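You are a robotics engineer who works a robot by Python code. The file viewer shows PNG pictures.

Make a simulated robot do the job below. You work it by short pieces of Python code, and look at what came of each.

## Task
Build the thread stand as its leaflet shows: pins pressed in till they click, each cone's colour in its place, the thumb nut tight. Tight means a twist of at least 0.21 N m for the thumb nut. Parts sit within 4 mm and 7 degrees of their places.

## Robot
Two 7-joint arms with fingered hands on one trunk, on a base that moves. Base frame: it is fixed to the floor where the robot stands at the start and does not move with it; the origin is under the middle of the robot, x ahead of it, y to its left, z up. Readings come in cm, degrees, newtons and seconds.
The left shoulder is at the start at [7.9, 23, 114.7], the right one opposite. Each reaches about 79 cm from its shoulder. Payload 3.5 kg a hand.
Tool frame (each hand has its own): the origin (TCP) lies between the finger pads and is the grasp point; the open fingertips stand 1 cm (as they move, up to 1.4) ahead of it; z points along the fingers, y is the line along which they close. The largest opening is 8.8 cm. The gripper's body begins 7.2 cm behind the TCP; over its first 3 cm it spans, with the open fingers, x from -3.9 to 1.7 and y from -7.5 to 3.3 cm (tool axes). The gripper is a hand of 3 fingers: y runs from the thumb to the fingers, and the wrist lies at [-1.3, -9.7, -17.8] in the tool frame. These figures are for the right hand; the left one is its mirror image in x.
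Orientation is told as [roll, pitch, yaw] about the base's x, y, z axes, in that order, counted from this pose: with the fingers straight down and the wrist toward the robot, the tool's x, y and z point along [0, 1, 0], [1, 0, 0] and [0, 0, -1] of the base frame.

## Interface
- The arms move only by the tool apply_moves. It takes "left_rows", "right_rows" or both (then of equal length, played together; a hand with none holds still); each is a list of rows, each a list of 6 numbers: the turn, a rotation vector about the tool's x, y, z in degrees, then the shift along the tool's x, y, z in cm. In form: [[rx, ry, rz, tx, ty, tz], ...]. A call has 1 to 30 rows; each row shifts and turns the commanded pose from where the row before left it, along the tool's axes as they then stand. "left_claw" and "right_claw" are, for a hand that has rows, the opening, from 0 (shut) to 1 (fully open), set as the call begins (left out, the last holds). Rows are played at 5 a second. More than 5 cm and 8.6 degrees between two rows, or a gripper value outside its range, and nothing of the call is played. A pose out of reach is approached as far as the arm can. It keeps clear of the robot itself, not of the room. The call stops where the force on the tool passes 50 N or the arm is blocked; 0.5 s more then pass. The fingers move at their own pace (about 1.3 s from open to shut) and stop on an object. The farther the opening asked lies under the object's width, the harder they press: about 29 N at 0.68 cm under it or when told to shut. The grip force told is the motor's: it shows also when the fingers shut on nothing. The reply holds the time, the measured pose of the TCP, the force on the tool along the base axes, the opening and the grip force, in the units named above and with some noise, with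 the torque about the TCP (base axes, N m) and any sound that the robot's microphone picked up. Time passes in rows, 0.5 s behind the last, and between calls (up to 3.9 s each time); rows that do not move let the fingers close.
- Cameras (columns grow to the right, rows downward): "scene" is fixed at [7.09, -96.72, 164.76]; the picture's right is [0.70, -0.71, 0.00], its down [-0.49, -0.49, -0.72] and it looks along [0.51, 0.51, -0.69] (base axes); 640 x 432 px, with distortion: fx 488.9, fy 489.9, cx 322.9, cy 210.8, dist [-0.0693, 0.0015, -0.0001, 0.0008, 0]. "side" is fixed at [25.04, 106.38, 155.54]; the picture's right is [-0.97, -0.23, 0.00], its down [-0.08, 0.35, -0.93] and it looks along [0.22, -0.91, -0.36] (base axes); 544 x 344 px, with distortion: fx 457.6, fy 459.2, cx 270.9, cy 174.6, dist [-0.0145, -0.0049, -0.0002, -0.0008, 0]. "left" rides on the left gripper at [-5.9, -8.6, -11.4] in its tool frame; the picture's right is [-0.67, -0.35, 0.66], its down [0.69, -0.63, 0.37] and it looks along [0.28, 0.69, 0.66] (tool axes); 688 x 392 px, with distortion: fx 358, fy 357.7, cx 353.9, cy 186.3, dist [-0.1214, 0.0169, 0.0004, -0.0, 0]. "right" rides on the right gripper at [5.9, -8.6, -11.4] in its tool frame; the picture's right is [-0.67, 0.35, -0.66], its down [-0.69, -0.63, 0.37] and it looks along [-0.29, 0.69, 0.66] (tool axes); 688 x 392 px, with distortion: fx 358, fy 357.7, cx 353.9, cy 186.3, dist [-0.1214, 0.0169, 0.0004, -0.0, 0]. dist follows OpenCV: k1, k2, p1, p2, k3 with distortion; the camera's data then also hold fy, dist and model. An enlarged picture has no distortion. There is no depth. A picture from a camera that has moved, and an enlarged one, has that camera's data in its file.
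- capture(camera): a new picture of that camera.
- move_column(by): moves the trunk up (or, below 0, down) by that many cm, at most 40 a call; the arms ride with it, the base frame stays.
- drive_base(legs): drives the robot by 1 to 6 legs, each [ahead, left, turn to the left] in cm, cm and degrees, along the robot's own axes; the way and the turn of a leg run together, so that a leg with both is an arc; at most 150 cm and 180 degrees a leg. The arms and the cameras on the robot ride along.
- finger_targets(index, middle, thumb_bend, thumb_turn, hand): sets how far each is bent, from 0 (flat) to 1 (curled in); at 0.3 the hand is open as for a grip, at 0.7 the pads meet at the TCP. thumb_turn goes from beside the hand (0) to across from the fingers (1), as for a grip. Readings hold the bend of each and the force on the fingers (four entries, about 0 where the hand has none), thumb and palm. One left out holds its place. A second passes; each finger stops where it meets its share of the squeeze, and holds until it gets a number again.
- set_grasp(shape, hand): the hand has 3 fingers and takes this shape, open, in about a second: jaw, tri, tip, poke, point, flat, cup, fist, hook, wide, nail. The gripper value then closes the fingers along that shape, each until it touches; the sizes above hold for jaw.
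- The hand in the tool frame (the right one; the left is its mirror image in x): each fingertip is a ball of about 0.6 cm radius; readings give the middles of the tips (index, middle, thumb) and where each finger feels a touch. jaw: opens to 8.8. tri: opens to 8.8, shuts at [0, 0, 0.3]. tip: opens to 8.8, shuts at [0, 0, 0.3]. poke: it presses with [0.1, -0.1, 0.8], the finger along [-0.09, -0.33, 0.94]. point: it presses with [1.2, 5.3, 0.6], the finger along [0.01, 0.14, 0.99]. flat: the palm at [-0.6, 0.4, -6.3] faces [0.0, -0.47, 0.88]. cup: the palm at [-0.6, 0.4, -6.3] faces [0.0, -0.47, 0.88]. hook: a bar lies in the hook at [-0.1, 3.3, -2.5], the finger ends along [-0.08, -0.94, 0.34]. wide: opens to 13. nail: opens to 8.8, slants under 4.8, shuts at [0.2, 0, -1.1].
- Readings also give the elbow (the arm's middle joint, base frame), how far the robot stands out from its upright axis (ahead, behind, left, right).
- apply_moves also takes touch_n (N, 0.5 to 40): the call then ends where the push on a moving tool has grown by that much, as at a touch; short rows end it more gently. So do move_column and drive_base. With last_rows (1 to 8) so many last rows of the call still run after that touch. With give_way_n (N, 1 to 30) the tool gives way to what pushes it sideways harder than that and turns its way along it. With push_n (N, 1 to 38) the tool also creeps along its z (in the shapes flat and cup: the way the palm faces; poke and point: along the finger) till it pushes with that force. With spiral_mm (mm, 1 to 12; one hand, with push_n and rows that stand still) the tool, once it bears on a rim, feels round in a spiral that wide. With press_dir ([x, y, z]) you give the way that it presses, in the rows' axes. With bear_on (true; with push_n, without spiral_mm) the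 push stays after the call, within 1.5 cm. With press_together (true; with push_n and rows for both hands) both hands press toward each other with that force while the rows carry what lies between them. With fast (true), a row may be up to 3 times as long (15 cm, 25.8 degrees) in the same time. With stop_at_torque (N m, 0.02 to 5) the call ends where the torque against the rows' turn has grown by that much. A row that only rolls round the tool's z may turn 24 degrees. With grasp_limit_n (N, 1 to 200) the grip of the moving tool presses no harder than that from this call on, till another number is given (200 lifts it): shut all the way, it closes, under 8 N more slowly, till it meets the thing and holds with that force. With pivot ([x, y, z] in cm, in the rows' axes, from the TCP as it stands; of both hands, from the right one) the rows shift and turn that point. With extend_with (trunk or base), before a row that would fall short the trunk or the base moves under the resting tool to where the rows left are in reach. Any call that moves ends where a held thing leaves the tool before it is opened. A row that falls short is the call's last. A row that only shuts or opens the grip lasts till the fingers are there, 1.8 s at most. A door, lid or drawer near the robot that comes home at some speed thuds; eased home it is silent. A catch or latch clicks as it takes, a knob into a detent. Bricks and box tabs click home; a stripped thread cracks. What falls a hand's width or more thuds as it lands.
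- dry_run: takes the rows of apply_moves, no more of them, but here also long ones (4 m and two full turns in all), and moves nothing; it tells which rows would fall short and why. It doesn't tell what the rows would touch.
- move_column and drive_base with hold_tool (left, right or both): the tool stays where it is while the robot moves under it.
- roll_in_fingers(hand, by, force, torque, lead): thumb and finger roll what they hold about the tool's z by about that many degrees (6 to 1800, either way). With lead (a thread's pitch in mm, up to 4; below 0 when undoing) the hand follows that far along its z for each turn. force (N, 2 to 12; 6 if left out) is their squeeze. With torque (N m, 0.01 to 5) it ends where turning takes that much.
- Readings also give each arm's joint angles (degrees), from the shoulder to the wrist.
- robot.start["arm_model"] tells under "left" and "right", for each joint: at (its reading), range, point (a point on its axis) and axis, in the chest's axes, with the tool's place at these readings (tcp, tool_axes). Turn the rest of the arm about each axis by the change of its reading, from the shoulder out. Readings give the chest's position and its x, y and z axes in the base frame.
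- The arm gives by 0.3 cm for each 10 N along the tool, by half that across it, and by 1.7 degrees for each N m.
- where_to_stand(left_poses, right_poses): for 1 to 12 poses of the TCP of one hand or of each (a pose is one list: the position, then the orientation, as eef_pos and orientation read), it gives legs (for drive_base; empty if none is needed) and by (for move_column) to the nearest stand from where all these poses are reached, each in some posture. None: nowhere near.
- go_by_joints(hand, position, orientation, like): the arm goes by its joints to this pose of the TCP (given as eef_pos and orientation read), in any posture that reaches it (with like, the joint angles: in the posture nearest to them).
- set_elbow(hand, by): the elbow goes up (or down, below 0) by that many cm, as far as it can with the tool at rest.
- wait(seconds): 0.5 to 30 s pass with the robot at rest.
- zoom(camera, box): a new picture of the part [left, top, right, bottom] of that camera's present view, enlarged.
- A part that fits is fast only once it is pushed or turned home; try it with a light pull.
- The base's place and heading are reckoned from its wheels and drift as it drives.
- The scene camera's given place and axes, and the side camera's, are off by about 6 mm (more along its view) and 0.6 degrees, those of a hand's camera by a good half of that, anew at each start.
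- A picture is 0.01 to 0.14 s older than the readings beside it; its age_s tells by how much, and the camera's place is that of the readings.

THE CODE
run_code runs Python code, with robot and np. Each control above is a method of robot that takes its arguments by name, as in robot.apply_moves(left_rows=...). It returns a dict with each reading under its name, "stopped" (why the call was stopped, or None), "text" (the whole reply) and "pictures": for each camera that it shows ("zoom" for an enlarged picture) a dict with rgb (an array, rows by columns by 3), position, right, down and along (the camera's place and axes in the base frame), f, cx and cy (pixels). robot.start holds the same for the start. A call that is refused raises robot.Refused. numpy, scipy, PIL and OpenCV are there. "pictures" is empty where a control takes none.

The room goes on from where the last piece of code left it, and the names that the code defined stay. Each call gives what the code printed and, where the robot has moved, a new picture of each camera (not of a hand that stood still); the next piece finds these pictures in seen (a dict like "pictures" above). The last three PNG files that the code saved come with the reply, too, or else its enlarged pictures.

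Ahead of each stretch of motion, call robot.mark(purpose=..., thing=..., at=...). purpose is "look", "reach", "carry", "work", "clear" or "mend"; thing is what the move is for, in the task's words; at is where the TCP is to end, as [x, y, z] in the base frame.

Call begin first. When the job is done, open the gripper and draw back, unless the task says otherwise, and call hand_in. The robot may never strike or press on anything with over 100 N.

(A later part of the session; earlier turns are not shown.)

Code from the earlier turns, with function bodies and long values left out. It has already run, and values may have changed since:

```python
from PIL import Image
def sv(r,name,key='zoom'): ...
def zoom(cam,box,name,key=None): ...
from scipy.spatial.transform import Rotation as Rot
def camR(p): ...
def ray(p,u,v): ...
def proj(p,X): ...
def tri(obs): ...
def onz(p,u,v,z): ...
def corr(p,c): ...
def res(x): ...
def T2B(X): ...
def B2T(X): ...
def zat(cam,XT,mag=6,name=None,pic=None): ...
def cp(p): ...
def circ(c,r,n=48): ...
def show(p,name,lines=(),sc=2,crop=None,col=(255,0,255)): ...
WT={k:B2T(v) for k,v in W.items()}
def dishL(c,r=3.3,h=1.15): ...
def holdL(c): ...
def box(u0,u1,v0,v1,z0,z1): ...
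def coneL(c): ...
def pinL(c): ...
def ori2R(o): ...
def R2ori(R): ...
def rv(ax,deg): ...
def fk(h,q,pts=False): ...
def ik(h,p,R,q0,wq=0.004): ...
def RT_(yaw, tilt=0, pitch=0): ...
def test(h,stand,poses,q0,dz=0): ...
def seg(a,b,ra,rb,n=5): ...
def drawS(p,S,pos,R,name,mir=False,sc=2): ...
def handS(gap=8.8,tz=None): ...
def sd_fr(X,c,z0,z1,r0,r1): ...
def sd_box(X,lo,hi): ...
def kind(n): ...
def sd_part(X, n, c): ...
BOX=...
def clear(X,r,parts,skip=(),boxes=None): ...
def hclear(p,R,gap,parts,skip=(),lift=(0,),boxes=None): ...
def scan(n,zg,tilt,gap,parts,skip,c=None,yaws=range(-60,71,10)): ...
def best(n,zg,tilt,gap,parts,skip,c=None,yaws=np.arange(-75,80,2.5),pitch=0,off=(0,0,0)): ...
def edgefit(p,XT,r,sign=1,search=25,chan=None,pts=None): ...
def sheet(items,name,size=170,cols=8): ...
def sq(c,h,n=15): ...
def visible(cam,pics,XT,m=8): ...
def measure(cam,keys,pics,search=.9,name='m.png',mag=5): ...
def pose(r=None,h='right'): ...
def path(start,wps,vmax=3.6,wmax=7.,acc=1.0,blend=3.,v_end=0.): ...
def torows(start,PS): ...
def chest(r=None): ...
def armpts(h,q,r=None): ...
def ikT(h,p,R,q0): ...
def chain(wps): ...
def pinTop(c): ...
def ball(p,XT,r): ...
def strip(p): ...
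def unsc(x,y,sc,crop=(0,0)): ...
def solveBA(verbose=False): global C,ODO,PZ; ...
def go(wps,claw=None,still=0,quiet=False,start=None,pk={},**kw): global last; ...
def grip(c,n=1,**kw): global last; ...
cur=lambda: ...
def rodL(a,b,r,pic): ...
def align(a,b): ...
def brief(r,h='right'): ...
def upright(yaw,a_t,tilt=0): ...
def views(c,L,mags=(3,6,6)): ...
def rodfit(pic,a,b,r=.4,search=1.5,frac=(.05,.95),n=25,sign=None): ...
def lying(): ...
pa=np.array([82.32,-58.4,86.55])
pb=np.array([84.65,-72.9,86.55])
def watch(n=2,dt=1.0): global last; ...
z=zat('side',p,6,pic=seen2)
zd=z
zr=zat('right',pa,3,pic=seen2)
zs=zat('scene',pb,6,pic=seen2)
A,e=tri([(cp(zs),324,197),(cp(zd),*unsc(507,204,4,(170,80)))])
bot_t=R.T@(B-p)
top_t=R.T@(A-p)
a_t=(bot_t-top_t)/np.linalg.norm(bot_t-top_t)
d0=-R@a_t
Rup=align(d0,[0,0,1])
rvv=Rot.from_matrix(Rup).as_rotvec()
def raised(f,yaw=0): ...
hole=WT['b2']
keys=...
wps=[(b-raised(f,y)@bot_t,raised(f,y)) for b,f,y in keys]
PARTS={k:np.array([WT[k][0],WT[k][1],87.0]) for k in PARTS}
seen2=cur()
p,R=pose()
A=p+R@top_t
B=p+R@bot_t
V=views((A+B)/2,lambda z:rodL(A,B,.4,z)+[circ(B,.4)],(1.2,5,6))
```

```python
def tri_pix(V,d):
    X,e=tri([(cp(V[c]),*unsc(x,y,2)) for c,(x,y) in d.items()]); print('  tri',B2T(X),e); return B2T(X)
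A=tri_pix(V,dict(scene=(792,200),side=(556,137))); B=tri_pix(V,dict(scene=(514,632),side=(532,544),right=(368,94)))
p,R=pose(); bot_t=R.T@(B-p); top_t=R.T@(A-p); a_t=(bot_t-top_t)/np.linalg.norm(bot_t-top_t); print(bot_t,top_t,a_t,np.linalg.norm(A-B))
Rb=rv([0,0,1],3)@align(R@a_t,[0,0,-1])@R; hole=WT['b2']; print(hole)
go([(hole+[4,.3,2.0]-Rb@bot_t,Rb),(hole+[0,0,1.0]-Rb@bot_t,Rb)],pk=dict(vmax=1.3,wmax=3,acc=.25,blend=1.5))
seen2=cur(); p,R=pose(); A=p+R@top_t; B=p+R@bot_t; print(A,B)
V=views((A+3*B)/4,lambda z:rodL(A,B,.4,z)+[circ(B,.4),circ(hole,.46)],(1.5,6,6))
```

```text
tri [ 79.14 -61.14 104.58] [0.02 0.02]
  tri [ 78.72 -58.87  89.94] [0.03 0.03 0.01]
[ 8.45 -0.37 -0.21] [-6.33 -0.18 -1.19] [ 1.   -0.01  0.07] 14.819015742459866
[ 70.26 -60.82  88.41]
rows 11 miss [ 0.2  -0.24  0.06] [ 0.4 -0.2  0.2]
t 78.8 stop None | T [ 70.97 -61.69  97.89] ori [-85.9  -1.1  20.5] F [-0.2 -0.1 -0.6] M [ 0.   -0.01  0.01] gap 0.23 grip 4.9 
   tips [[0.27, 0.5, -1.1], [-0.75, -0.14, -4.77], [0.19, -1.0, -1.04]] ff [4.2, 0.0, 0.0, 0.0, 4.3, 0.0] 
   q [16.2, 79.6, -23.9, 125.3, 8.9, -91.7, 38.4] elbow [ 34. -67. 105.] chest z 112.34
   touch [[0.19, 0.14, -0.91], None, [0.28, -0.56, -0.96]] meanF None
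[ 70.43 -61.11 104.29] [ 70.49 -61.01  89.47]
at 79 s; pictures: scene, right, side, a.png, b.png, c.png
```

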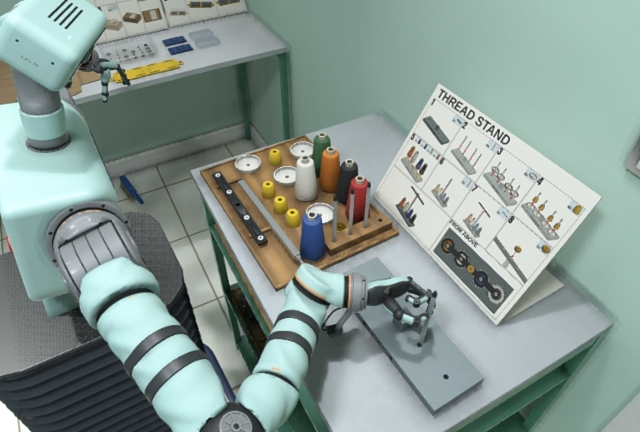

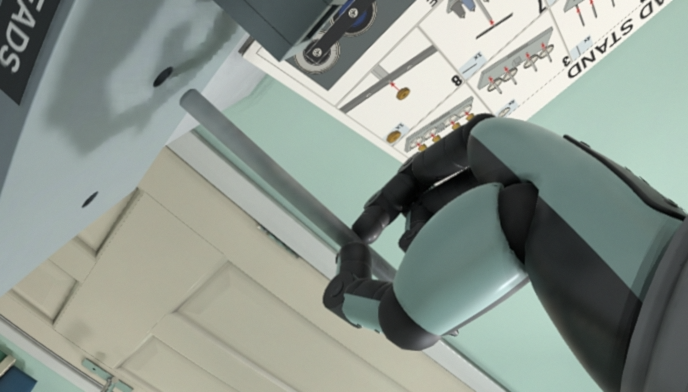

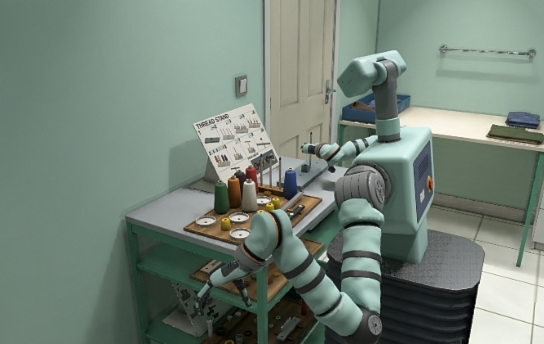

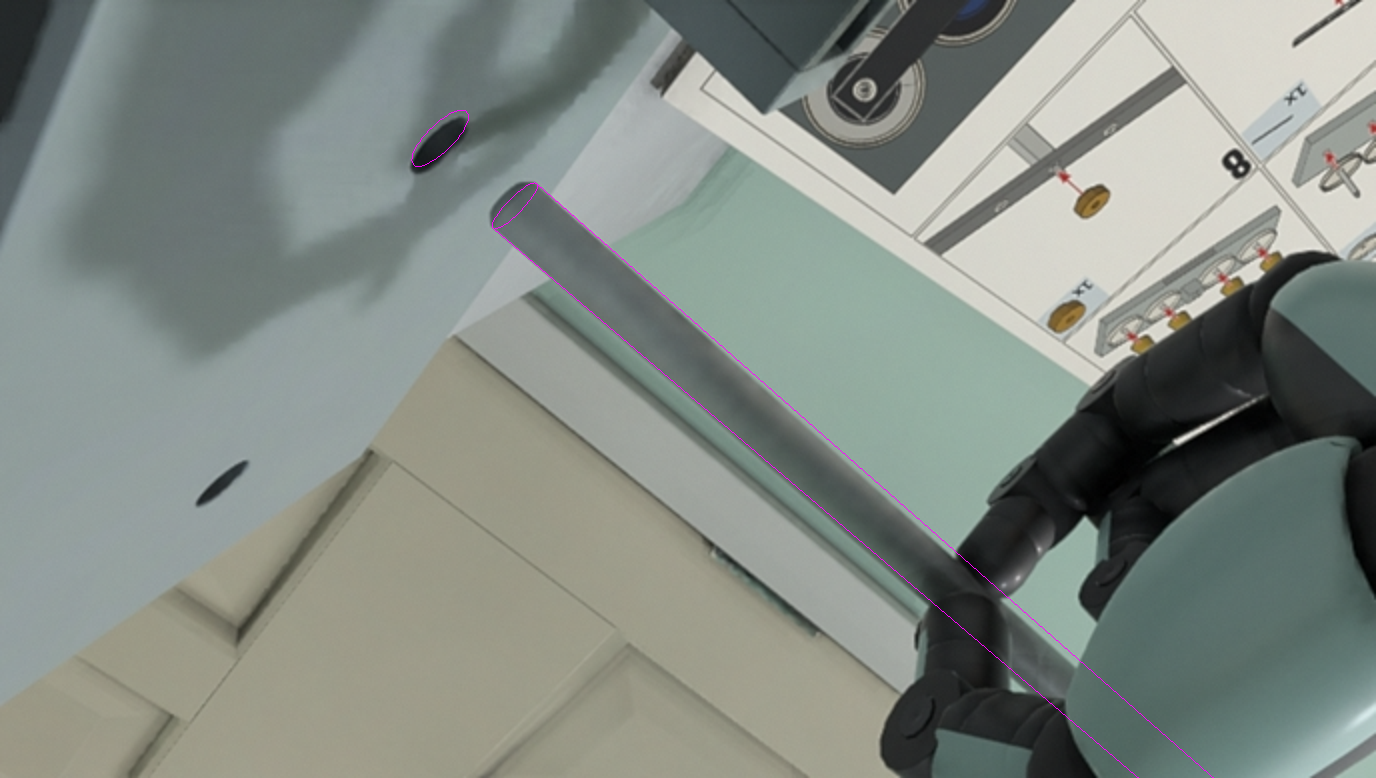

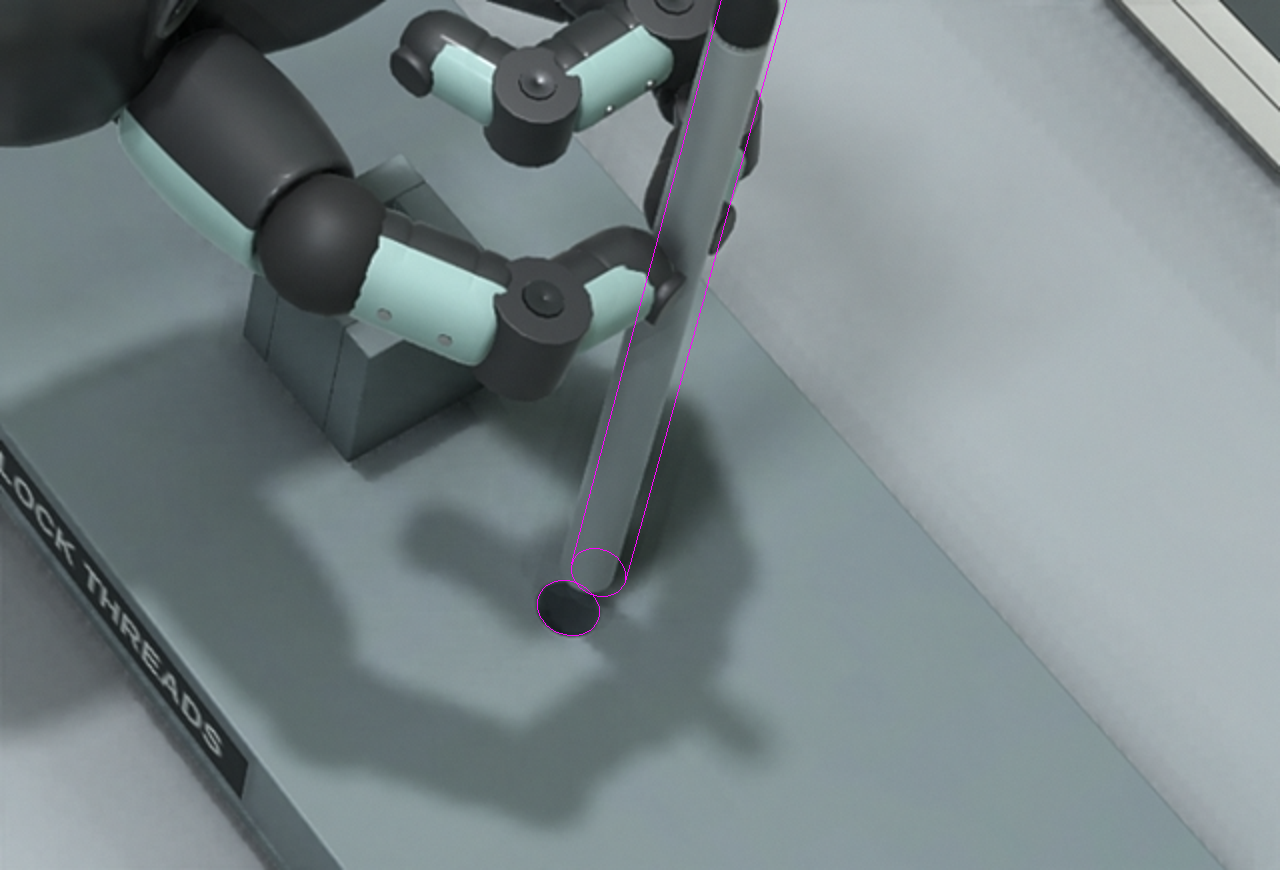

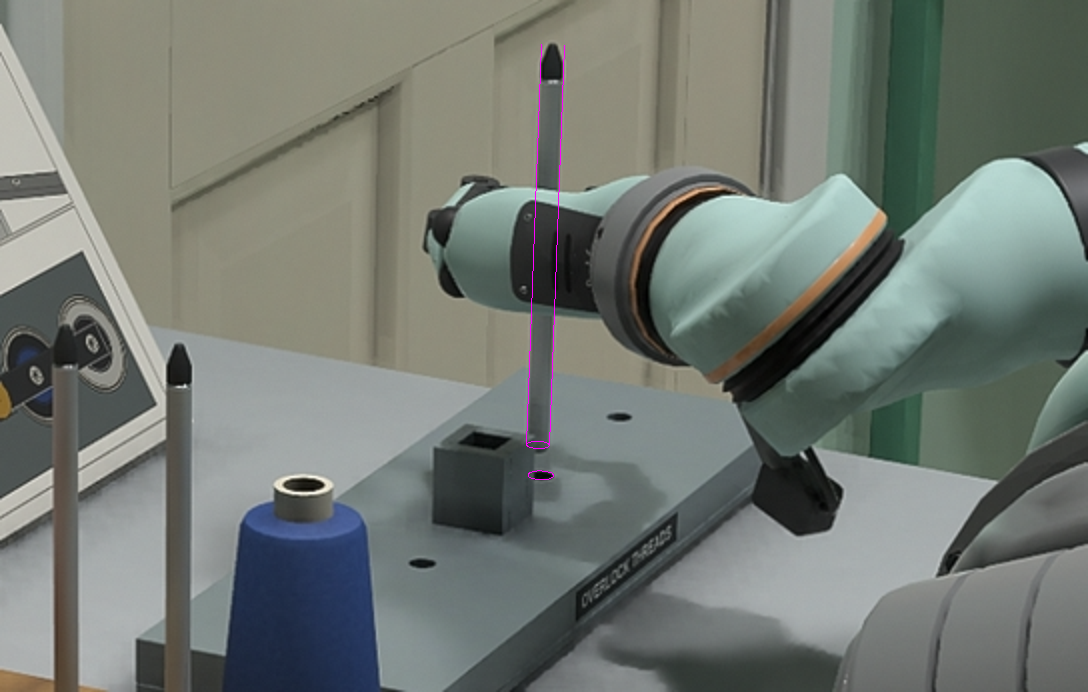

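```python
p,R=pose(); d=np.array([-.16,.05,0])
go([(p+d+[0,0,-.4],R,.3,.1),(p+d+[0,0,-.85],R,.3)],touch_n=2.)
seen2=cur(); p,R=pose(); A=p+R@top_t; B=p+R@bot_t; print(B)
def closeup(c,L,crop=60,sc=6,cams_=('right','scene','side'),mags=(3,6,6)):
    ims=[]; out={}
    for cam,m in zip(cams_,mags):
        z=zat(cam,c,m,pic=seen2); u,v=proj(cp(z),T2B(c)).astype(int); k=int(crop*z['f']/np.linalg.norm(T2B(c)-z['position'])/34); cr=(u-k,v-k,u+k,v+k); s=sc*crop/k*.6
        ims.append(show(z,None,L(z),sc=s,crop=cr)); z['cr']=cr; z['sc']=s; out[cam]=z
    S=Image.new('RGB',(sum(i.width for i in ims),max(i.height for i in ims))); x=0
    for i,z in zip(ims,out.values()): S.paste(i,(x,0)); z['x0']=x; x+=i.width
    S.save('a.png'); return out
V=closeup(hole+[0,0,.4],lambda z:rodL(A,B,.4,z)+[circ(hole,.46)])
```

```text
rows 3 miss [-0.17 -0.05 -0.19] [-0.1 -0.  -0. ]
t 79.8 stop None | T [ 70.64 -61.69  96.85] ori [-86.   -1.1  20.5] F [-0.8 -0.  -0.9] M [-0.02 -0.01  0.04] gap 0.31 grip 5.1 
   tips [[0.27, 0.5, -1.1], [-0.75, -0.14, -4.77], [0.1, -0.98, -1.17]] ff [4.2, 0.0, 0.0, 0.0, 4.3, 0.1] 
   q [15.4, 78.6, -24.7, 124.9, 7.0, -91.7, 39.0] elbow [ 33. -66. 105.] chest z 112.34
   touch [[0.21, 0.14, -0.94], None, [0.19, -0.64, -0.96]] meanF None
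[ 70.16 -61.02  88.43]
at 80 s; pictures: scene, right, side, a.png
```

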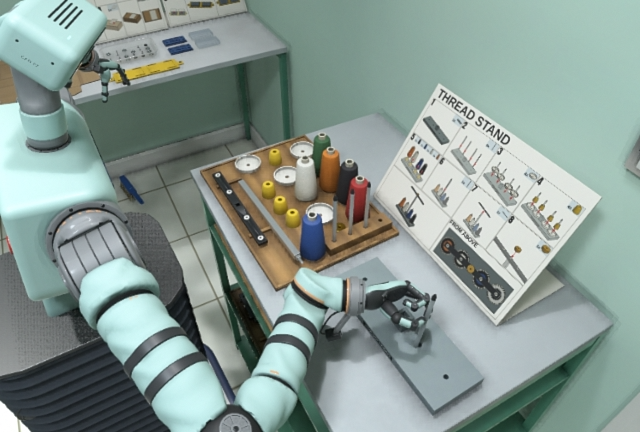

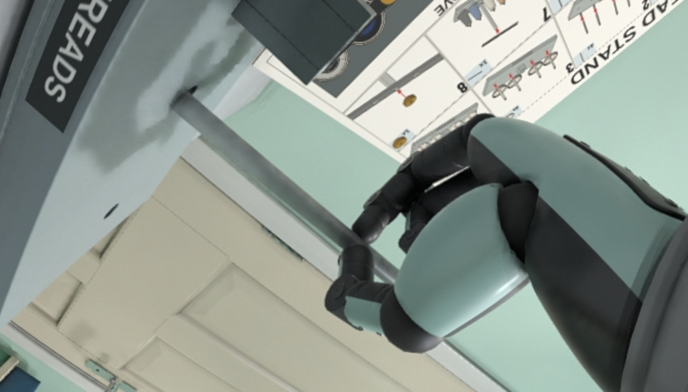

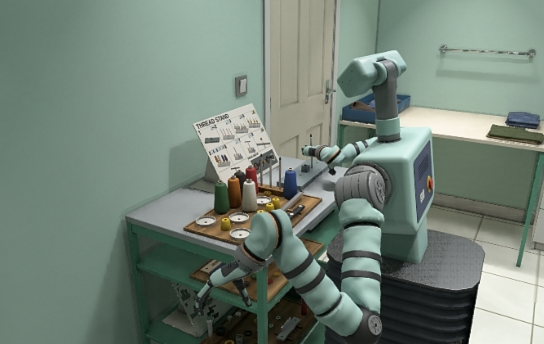

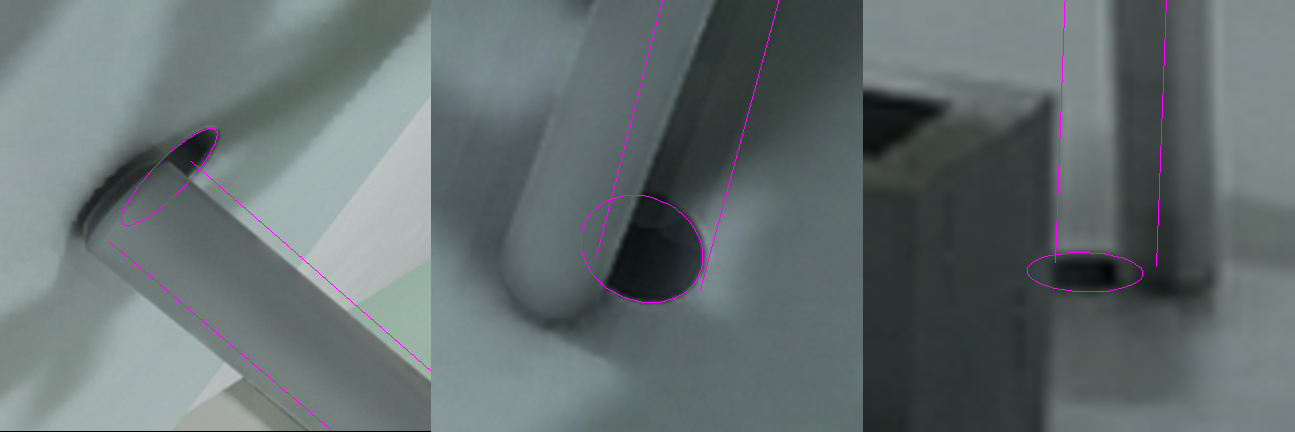

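```python
def tri_cu(V,d):
    X,e=tri([(cp(V[c]),*unsc(x-V[c]['x0'],y,V[c]['sc'],V[c]['cr'][:2])) for c,(x,y) in d.items()]); print('  tri',B2T(X),e); return B2T(X)
Bm=tri_cu(V,dict(right=(125,200),scene=(556,270),side=(1163,280)))
V2=views(A,lambda z:rodL(A,B,.4,z),(0,6,6))
```

```text
tri [ 69.51 -60.7   88.5 ] [0.04 0.03 0.01]
at 80 s; pictures: b.png, c.png
```

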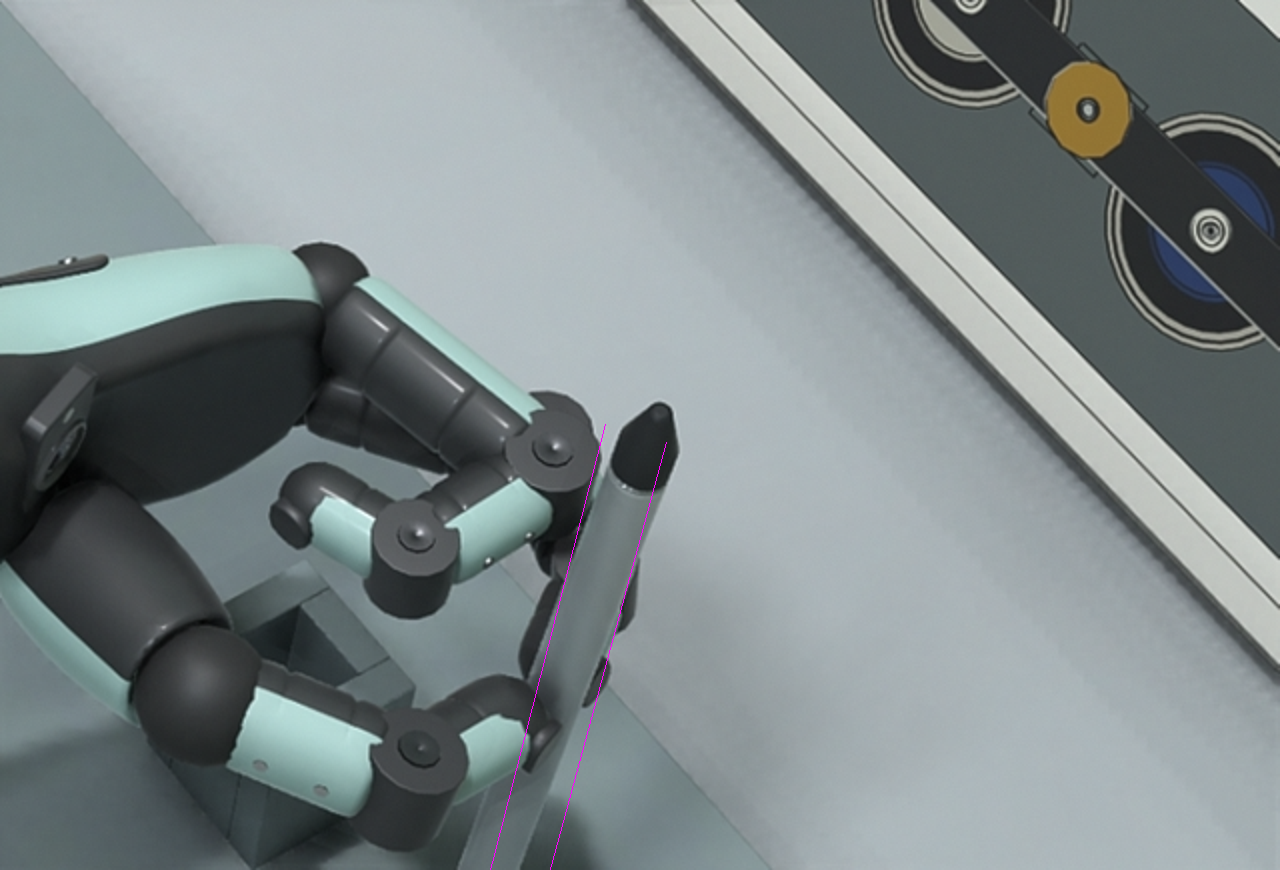

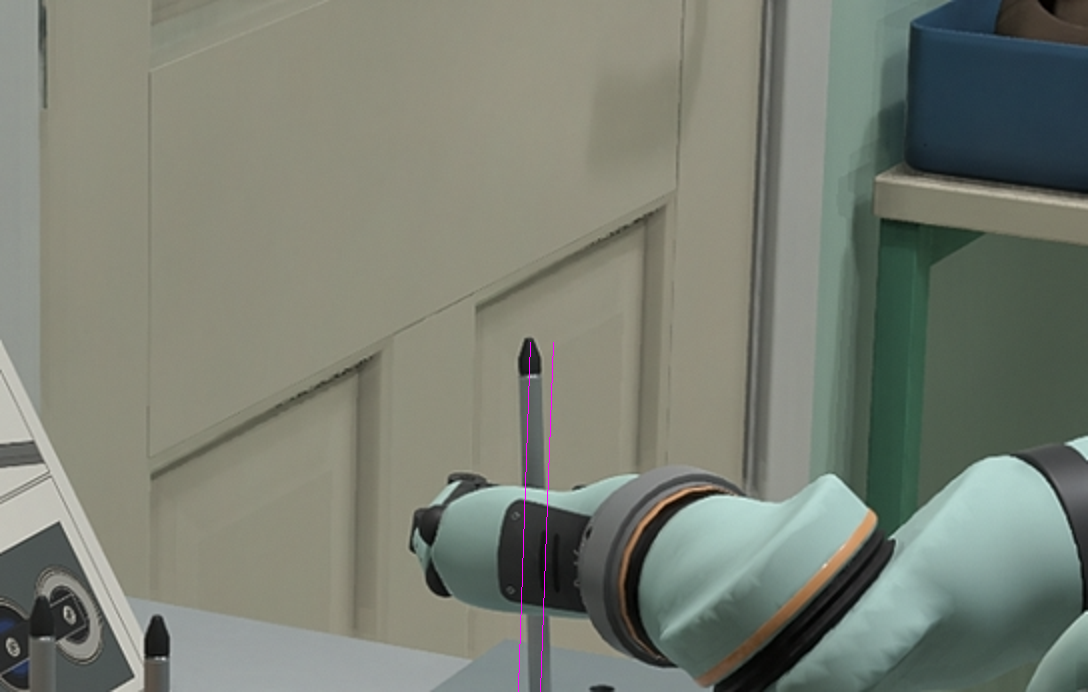

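```python
Am=tri_pix(V2,dict(scene=(660,413),side=(529,340)))
def setpin(Am,Bm):
    global bot_t,top_t,a_t
    p,R=pose(); bot_t=R.T@(Bm-p); top_t=R.T@(Am-p); a_t=(bot_t-top_t)/np.linalg.norm(bot_t-top_t); print('bot',bot_t,'axis',a_t,'lean deg',np.degrees((Am-Bm)[:2]/np.linalg.norm(Am-Bm)))
setpin(Am,Bm); p,R=pose(); Rb=align(R@a_t,[0,0,-1])@R
go([(p+[0,0,.35],R,.3,.2),(hole+[0,0,.4]-Rb@bot_t,Rb)],pk=dict(vmax=.4,wmax=1.2,acc=.2),still=1)
seen2=cur(); p,R=pose(); A=p+R@top_t; B=p+R@bot_t; print(B)
V=closeup(hole+[0,0,.4],lambda z:rodL(A,B,.4,z)+[circ(hole,.46),B])
```

```text
tri [ 70.56 -61.02 103.29] [0. 0.]
bot [ 8.4  -0.87 -0.74] axis [ 1.   -0.08  0.02] lean deg [ 4.03 -1.26]
rows 6 miss [ 0.15 -0.04  0.14] [ 0.   0.5 -0. ]
t 81.1 stop None | T [ 70.95 -61.67  97.38] ori [-88.4  -4.   20.6] F [-0.4 -0.7 -0.4] M [ 0.    0.02 -0.03] gap 0.32 grip 5.1 
   tips [[0.27, 0.5, -1.1], [-0.75, -0.14, -4.77], [0.15, -1.02, -1.19]] ff [4.5, 0.0, 0.1, 0.0, 4.6, 0.0] 
   q [15.4, 77.1, -25.1, 124.3, 2.0, -92.3, 40.7] elbow [ 33. -66. 104.] chest z 112.34
   touch [[0.25, 0.12, -0.86], None, [0.17, -0.59, -1.11]] meanF None
[ 70.34 -60.86  88.96]
at 81 s; pictures: scene, right, side, a.png
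```

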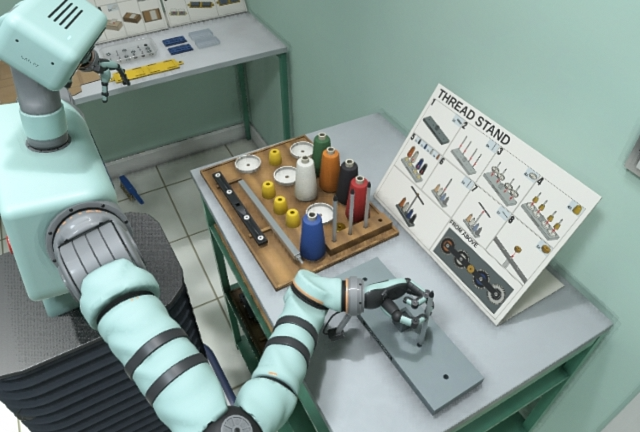

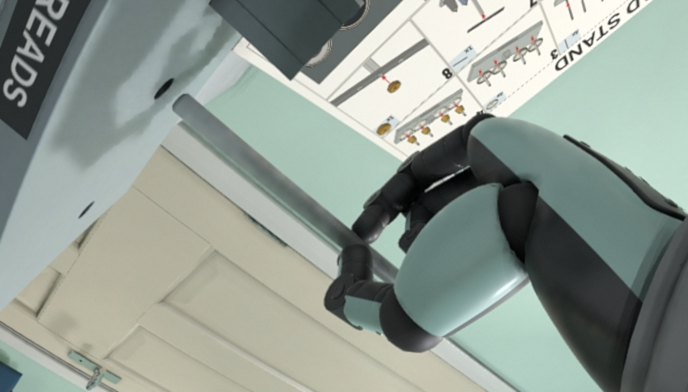

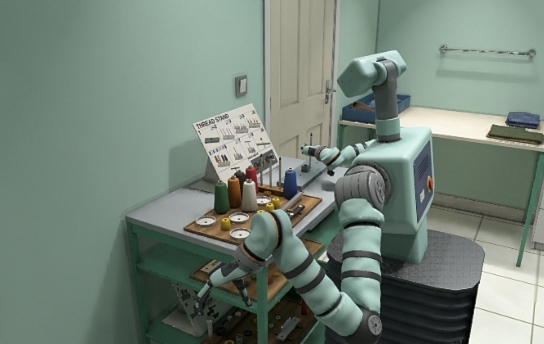

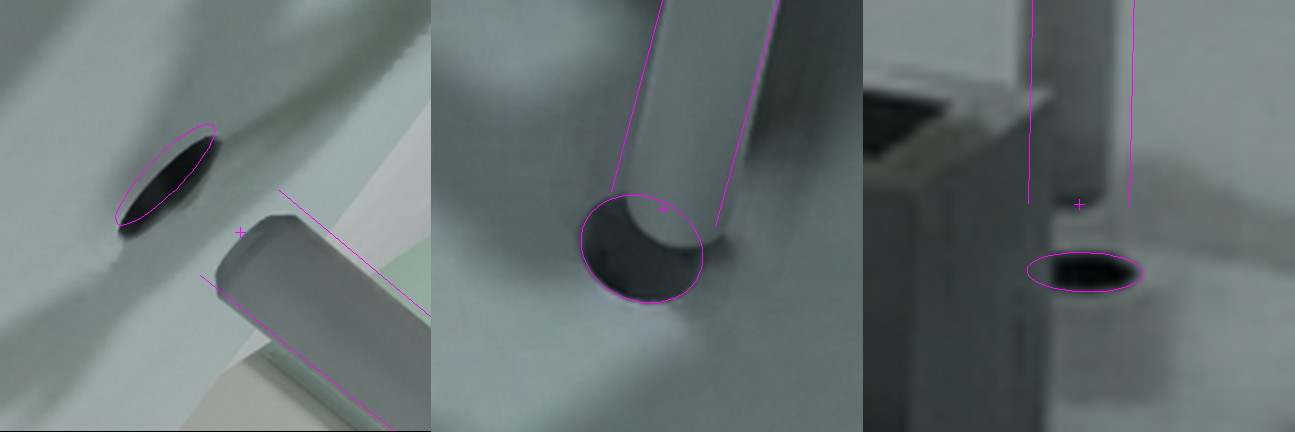

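```python
Bm=tri_cu(V,dict(right=(251,235),scene=(679,198),side=(1064,197))); d=(hole-Bm)*[.75,.75,0]; print(d)
p,R=pose(); go([(p+d+[0,0,-.25],R,.2,.05),(p+d+[0,0,-1.7],R,.25)],touch_n=2.)
seen2=cur(); p,R=pose(); A=p+R@top_t; B=p+R@bot_t; print(B)
V=closeup(hole+[0,0,.4],lambda z:rodL(A,B,.4,z)+[circ(hole,.46),B])
```

```text
tri [ 70.47 -60.87  89.  ] [0.02 0.01 0.01]
[-0.16  0.04 -0.  ]
rows 8 miss [0.07 0.16 1.19] [ 0. -0. -0.]
t 82.5 stop stopped in row 4 (right hand): the force on the tool changed by as much as was asked; the commanded pose now lies on the row's line, as far along as the tool got | T [ 70.85 -61.47  96.87] ori [-88.4  -4.   20.6] F [-0.  -0.3 -0.6] M [-0.01  0.01  0.  ] gap 0.27 grip 4.4 
   tips [[0.27, 0.5, -1.1], [-0.75, -0.14, -4.77], [0.22, -0.97, -1.1]] ff [4.8, 0.1, 0.0, 0.1, 4.4, 0.0] 
   q [15.1, 76.3, -25.6, 123.9, 0.9, -92.0, 41.0] elbow [ 33. -66. 104.] chest z 112.34
   >> stopped in row 4 (right hand): the force on the tool changed by as much as was asked; the commanded pose now lies on the row's line, as far along as the tool got
   touch [[0.12, 0.08, -0.81], None, [0.05, -0.61, -1.01]] meanF None
[ 70.25 -60.65  88.45]
at 83 s; pictures: scene, right, side, a.png
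```

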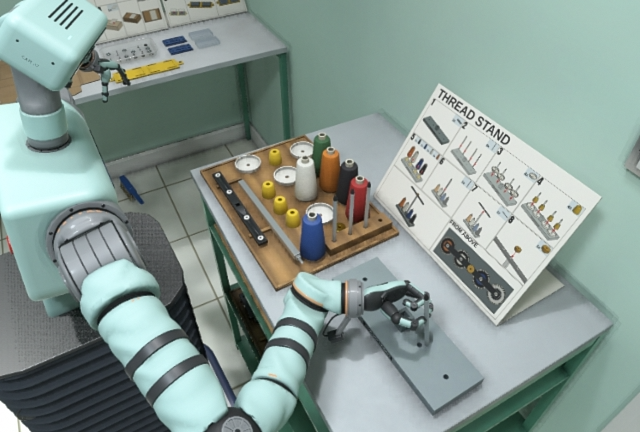

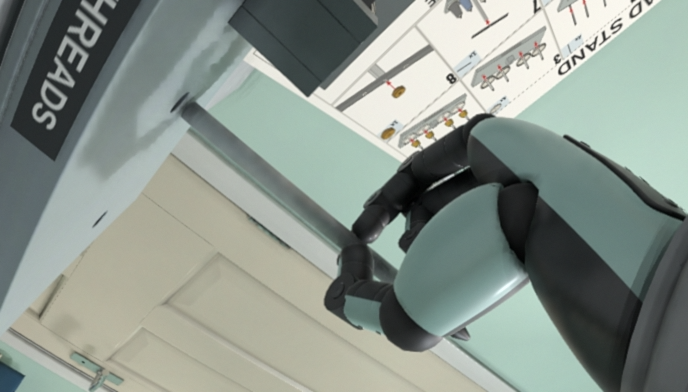

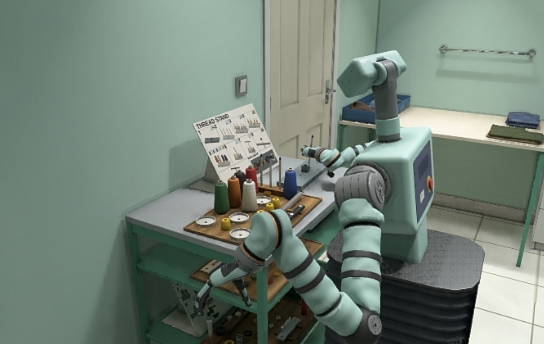

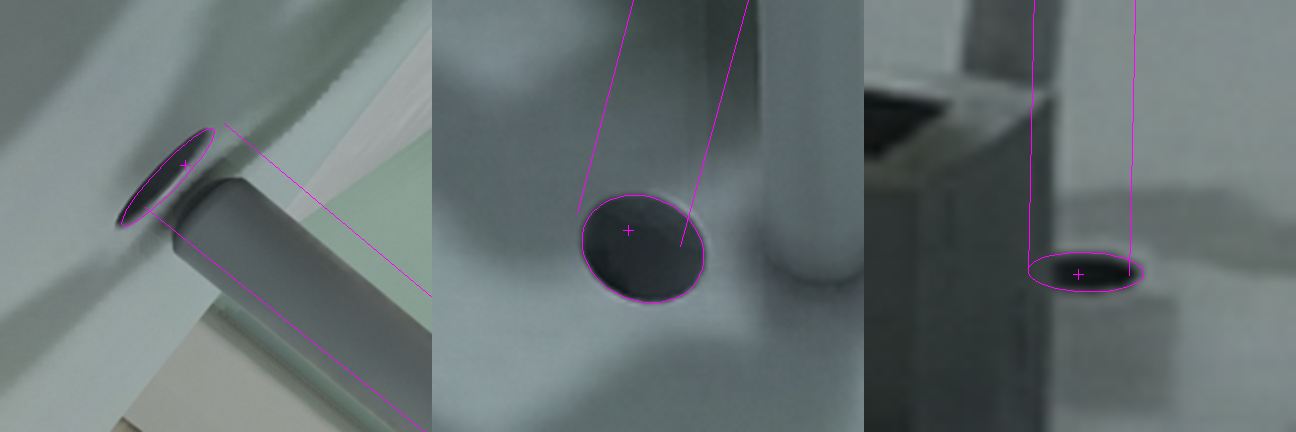

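```python
V2=views((A+B)/2,lambda z:rodL(A,B,.4,z),(1.3,5,6))
```

```text
at 83 s; pictures: a.png, b.png, c.png
```

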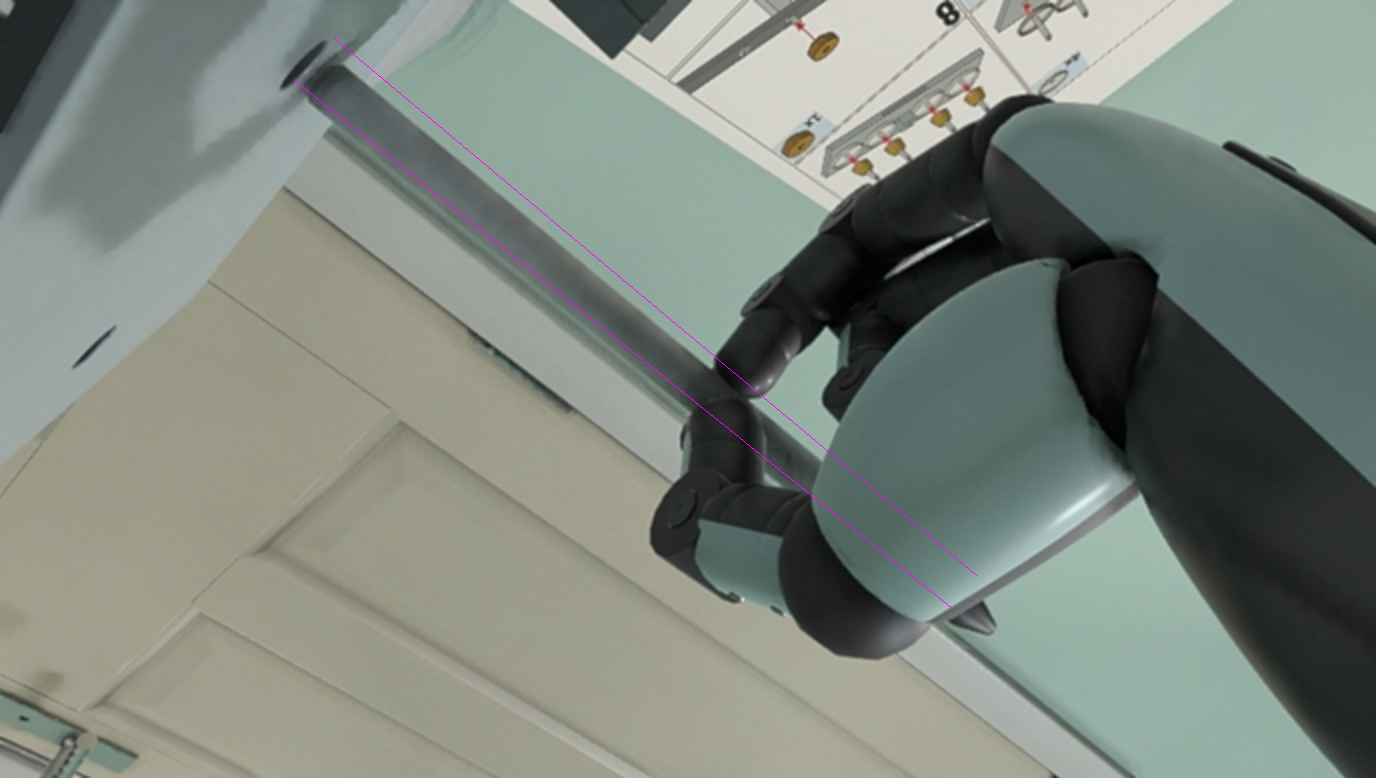

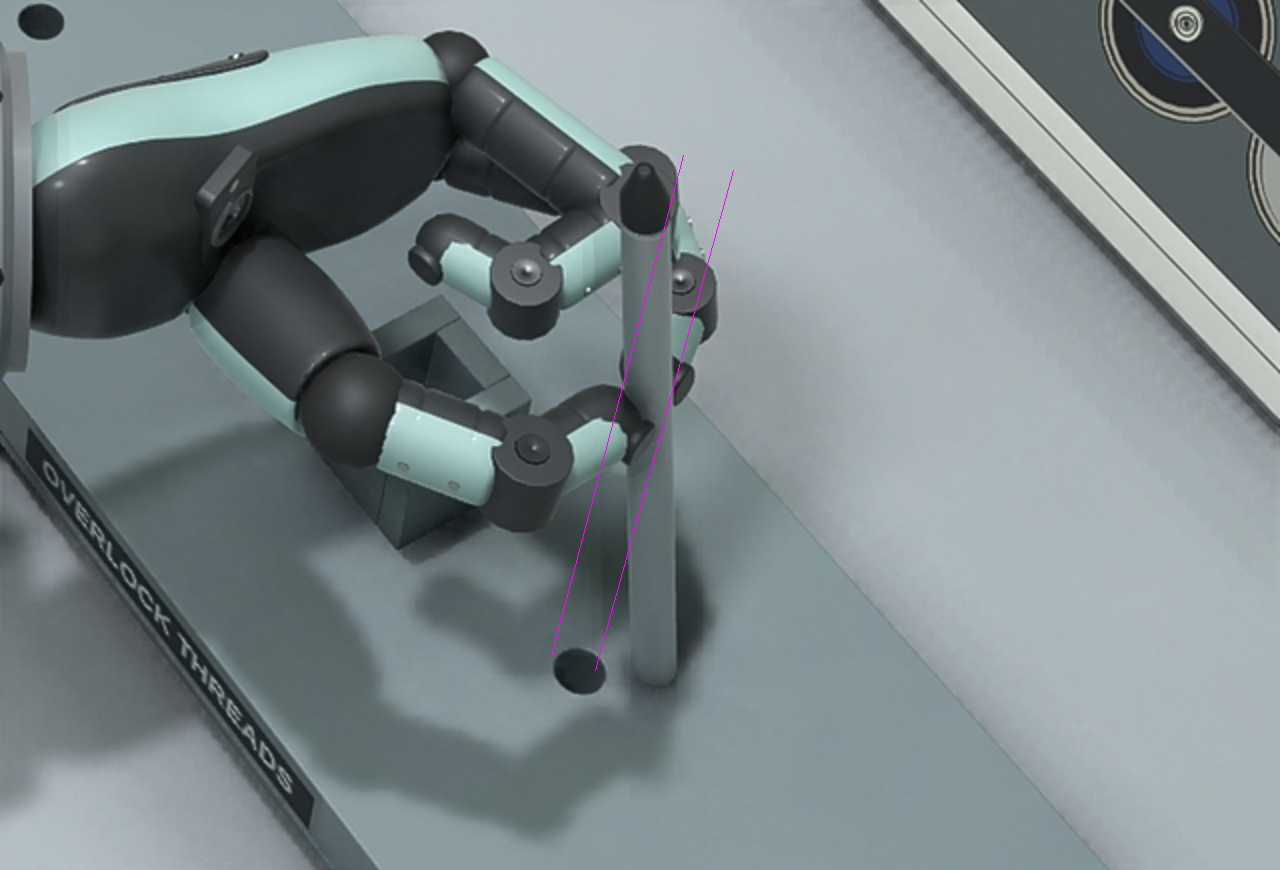

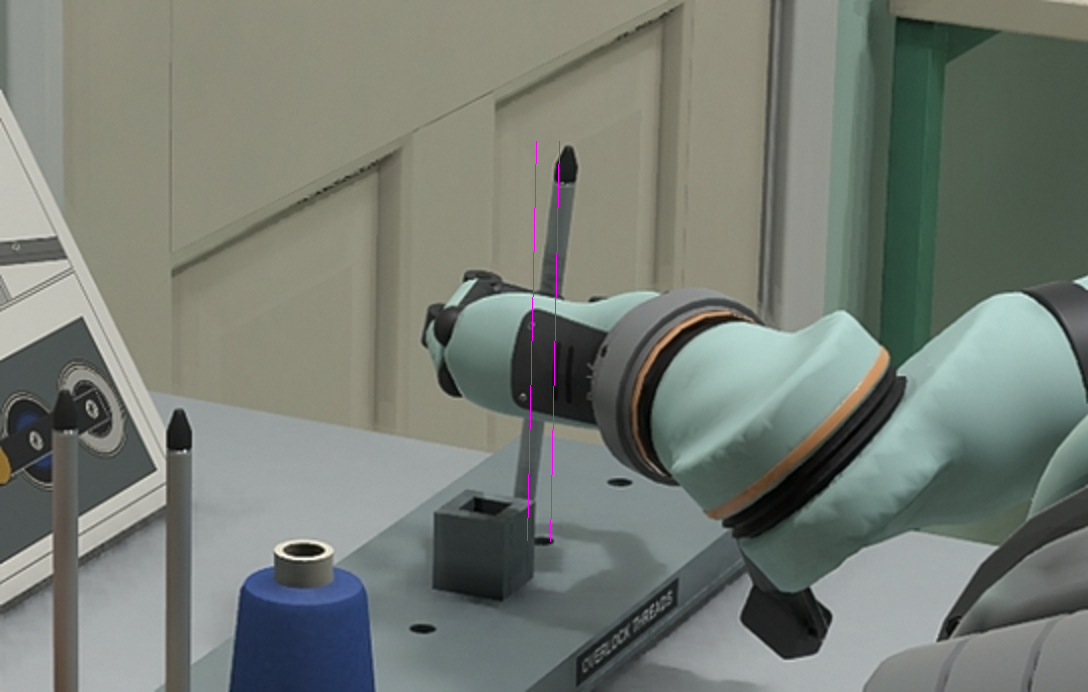

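```python
Am=tri_pix(V2,dict(scene=(644,172),side=(569,147))); Bm=tri_pix(V2,dict(scene=(654,666),right=(325,80)))
old=(bot_t.copy(),a_t.copy()); setpin(Am,Bm); print(old)
p,R=pose(); print('pinch on axis',bot_t-a_t*(bot_t[0]-.2)/a_t[0])
```

```text
tri [ 69.38 -60.28 103.29] [0.02 0.02]
  tri [ 71.39 -61.49  88.53] [0.04 0.04]
bot [ 8.34 -0.09  0.45] axis [0.99 0.03 0.15] lean deg [-7.68  4.66]
(array([ 8.4 , -0.87, -0.74]), array([ 1.  , -0.08,  0.02]))
pinch on axis [ 0.2  -0.32 -0.8 ]
at 83 s; pictures: none, as the robot has not moved
```

```python
p,R=pose(); Rb=align(R@a_t,[0,0,-1])@R
go([(p+[0,0,.45],R,.3,.2),(hole+[0,0,.5]-Rb@bot_t,Rb)],pk=dict(vmax=.5,wmax=1.6,acc=.2),still=2)
seen2=cur(); p,R=pose(); A=p+R@top_t; B=p+R@bot_t; print(B)
V=closeup(hole+[0,0,.4],lambda z:rodL(A,B,.4,z)+[circ(hole,.46),B])
```

```text
rows 10 miss [-0.22  0.08 -0.01] [-0.1 -0.2 -0. ]
t 84.6 stop None | T [ 70.62 -61.39  97.21] ori [-81.5   1.4  20.4] F [ 0.2  0.1 -1.4] M [-0.01 -0.02 -0.04] gap 0.27 grip 4.6 
   tips [[0.27, 0.5, -1.1], [-0.75, -0.14, -4.77], [0.22, -0.97, -1.1]] ff [4.5, 0.0, 0.1, 0.0, 4.4, 0.0] 
   q [15.8, 79.7, -21.5, 126.1, 15.4, -91.2, 35.9] elbow [ 34. -67. 105.] chest z 112.34
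   touch [[0.08, 0.13, -0.78], None, [0.1, -0.56, -0.96]] meanF [-0.42 -0.15 -1.17]
[ 70.07 -60.75  88.9 ]
at 85 s; pictures: scene, right, side, a.png
```

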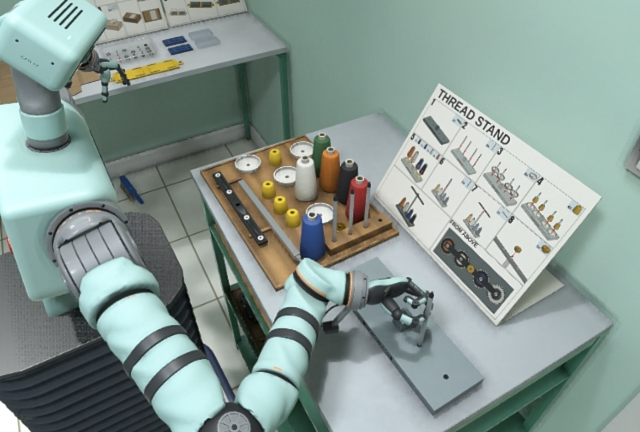

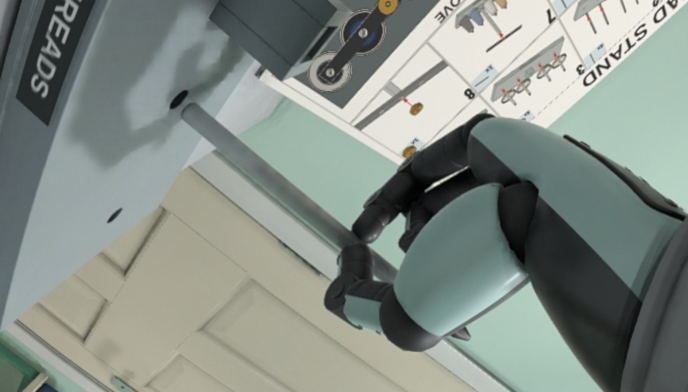

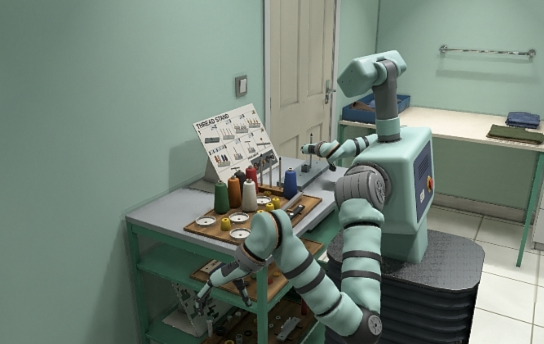

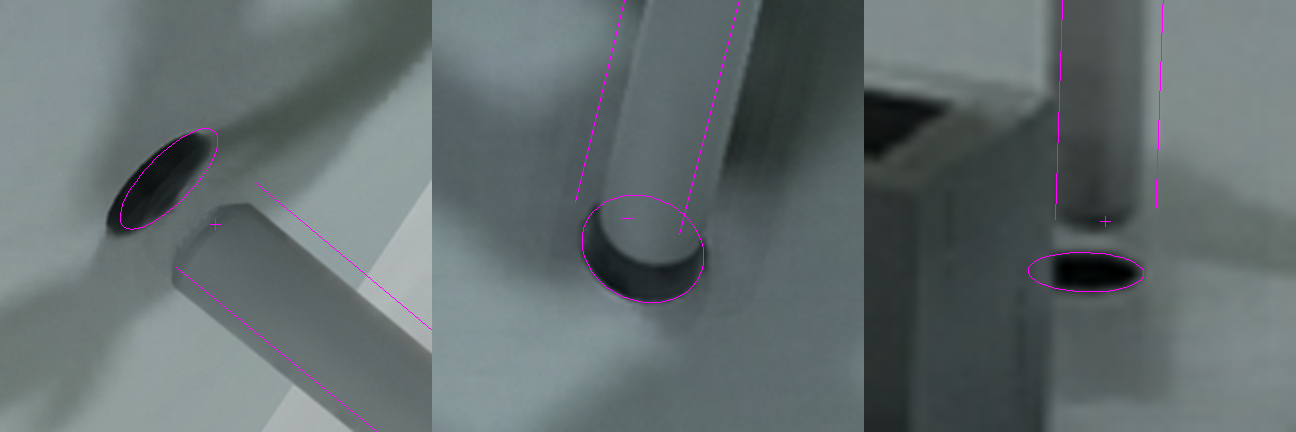

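```python
Bm=tri_cu(V,dict(right=(217,232),scene=(652,219),side=(1093,217))); print(hole-Bm)
p,R=pose(); bot_t=R.T@(Bm-p); d=(hole-Bm)*[.5,.5,0]
go([(p+d+[0,0,-.25],R,.15)],still=1,quiet=True)
seen2=cur(); p,R=pose(); A=p+R@top_t; B=p+R@bot_t; print(B,hole-B)
V=closeup(hole+[0,0,.4],lambda z:rodL(A,B,.4,z)+[circ(hole,.46),B])
```

```text
tri [ 70.23 -60.86  88.88] [0.02 0.02 0.01]
[ 0.03  0.04 -0.47]
rows 3 miss [ 0.11 -0.1  -0.07] [ 0.  -0.1 -0. ]
[ 70.37 -60.94  88.56] [-0.11  0.12 -0.15]
at 85 s; pictures: scene, right, side, a.png
```

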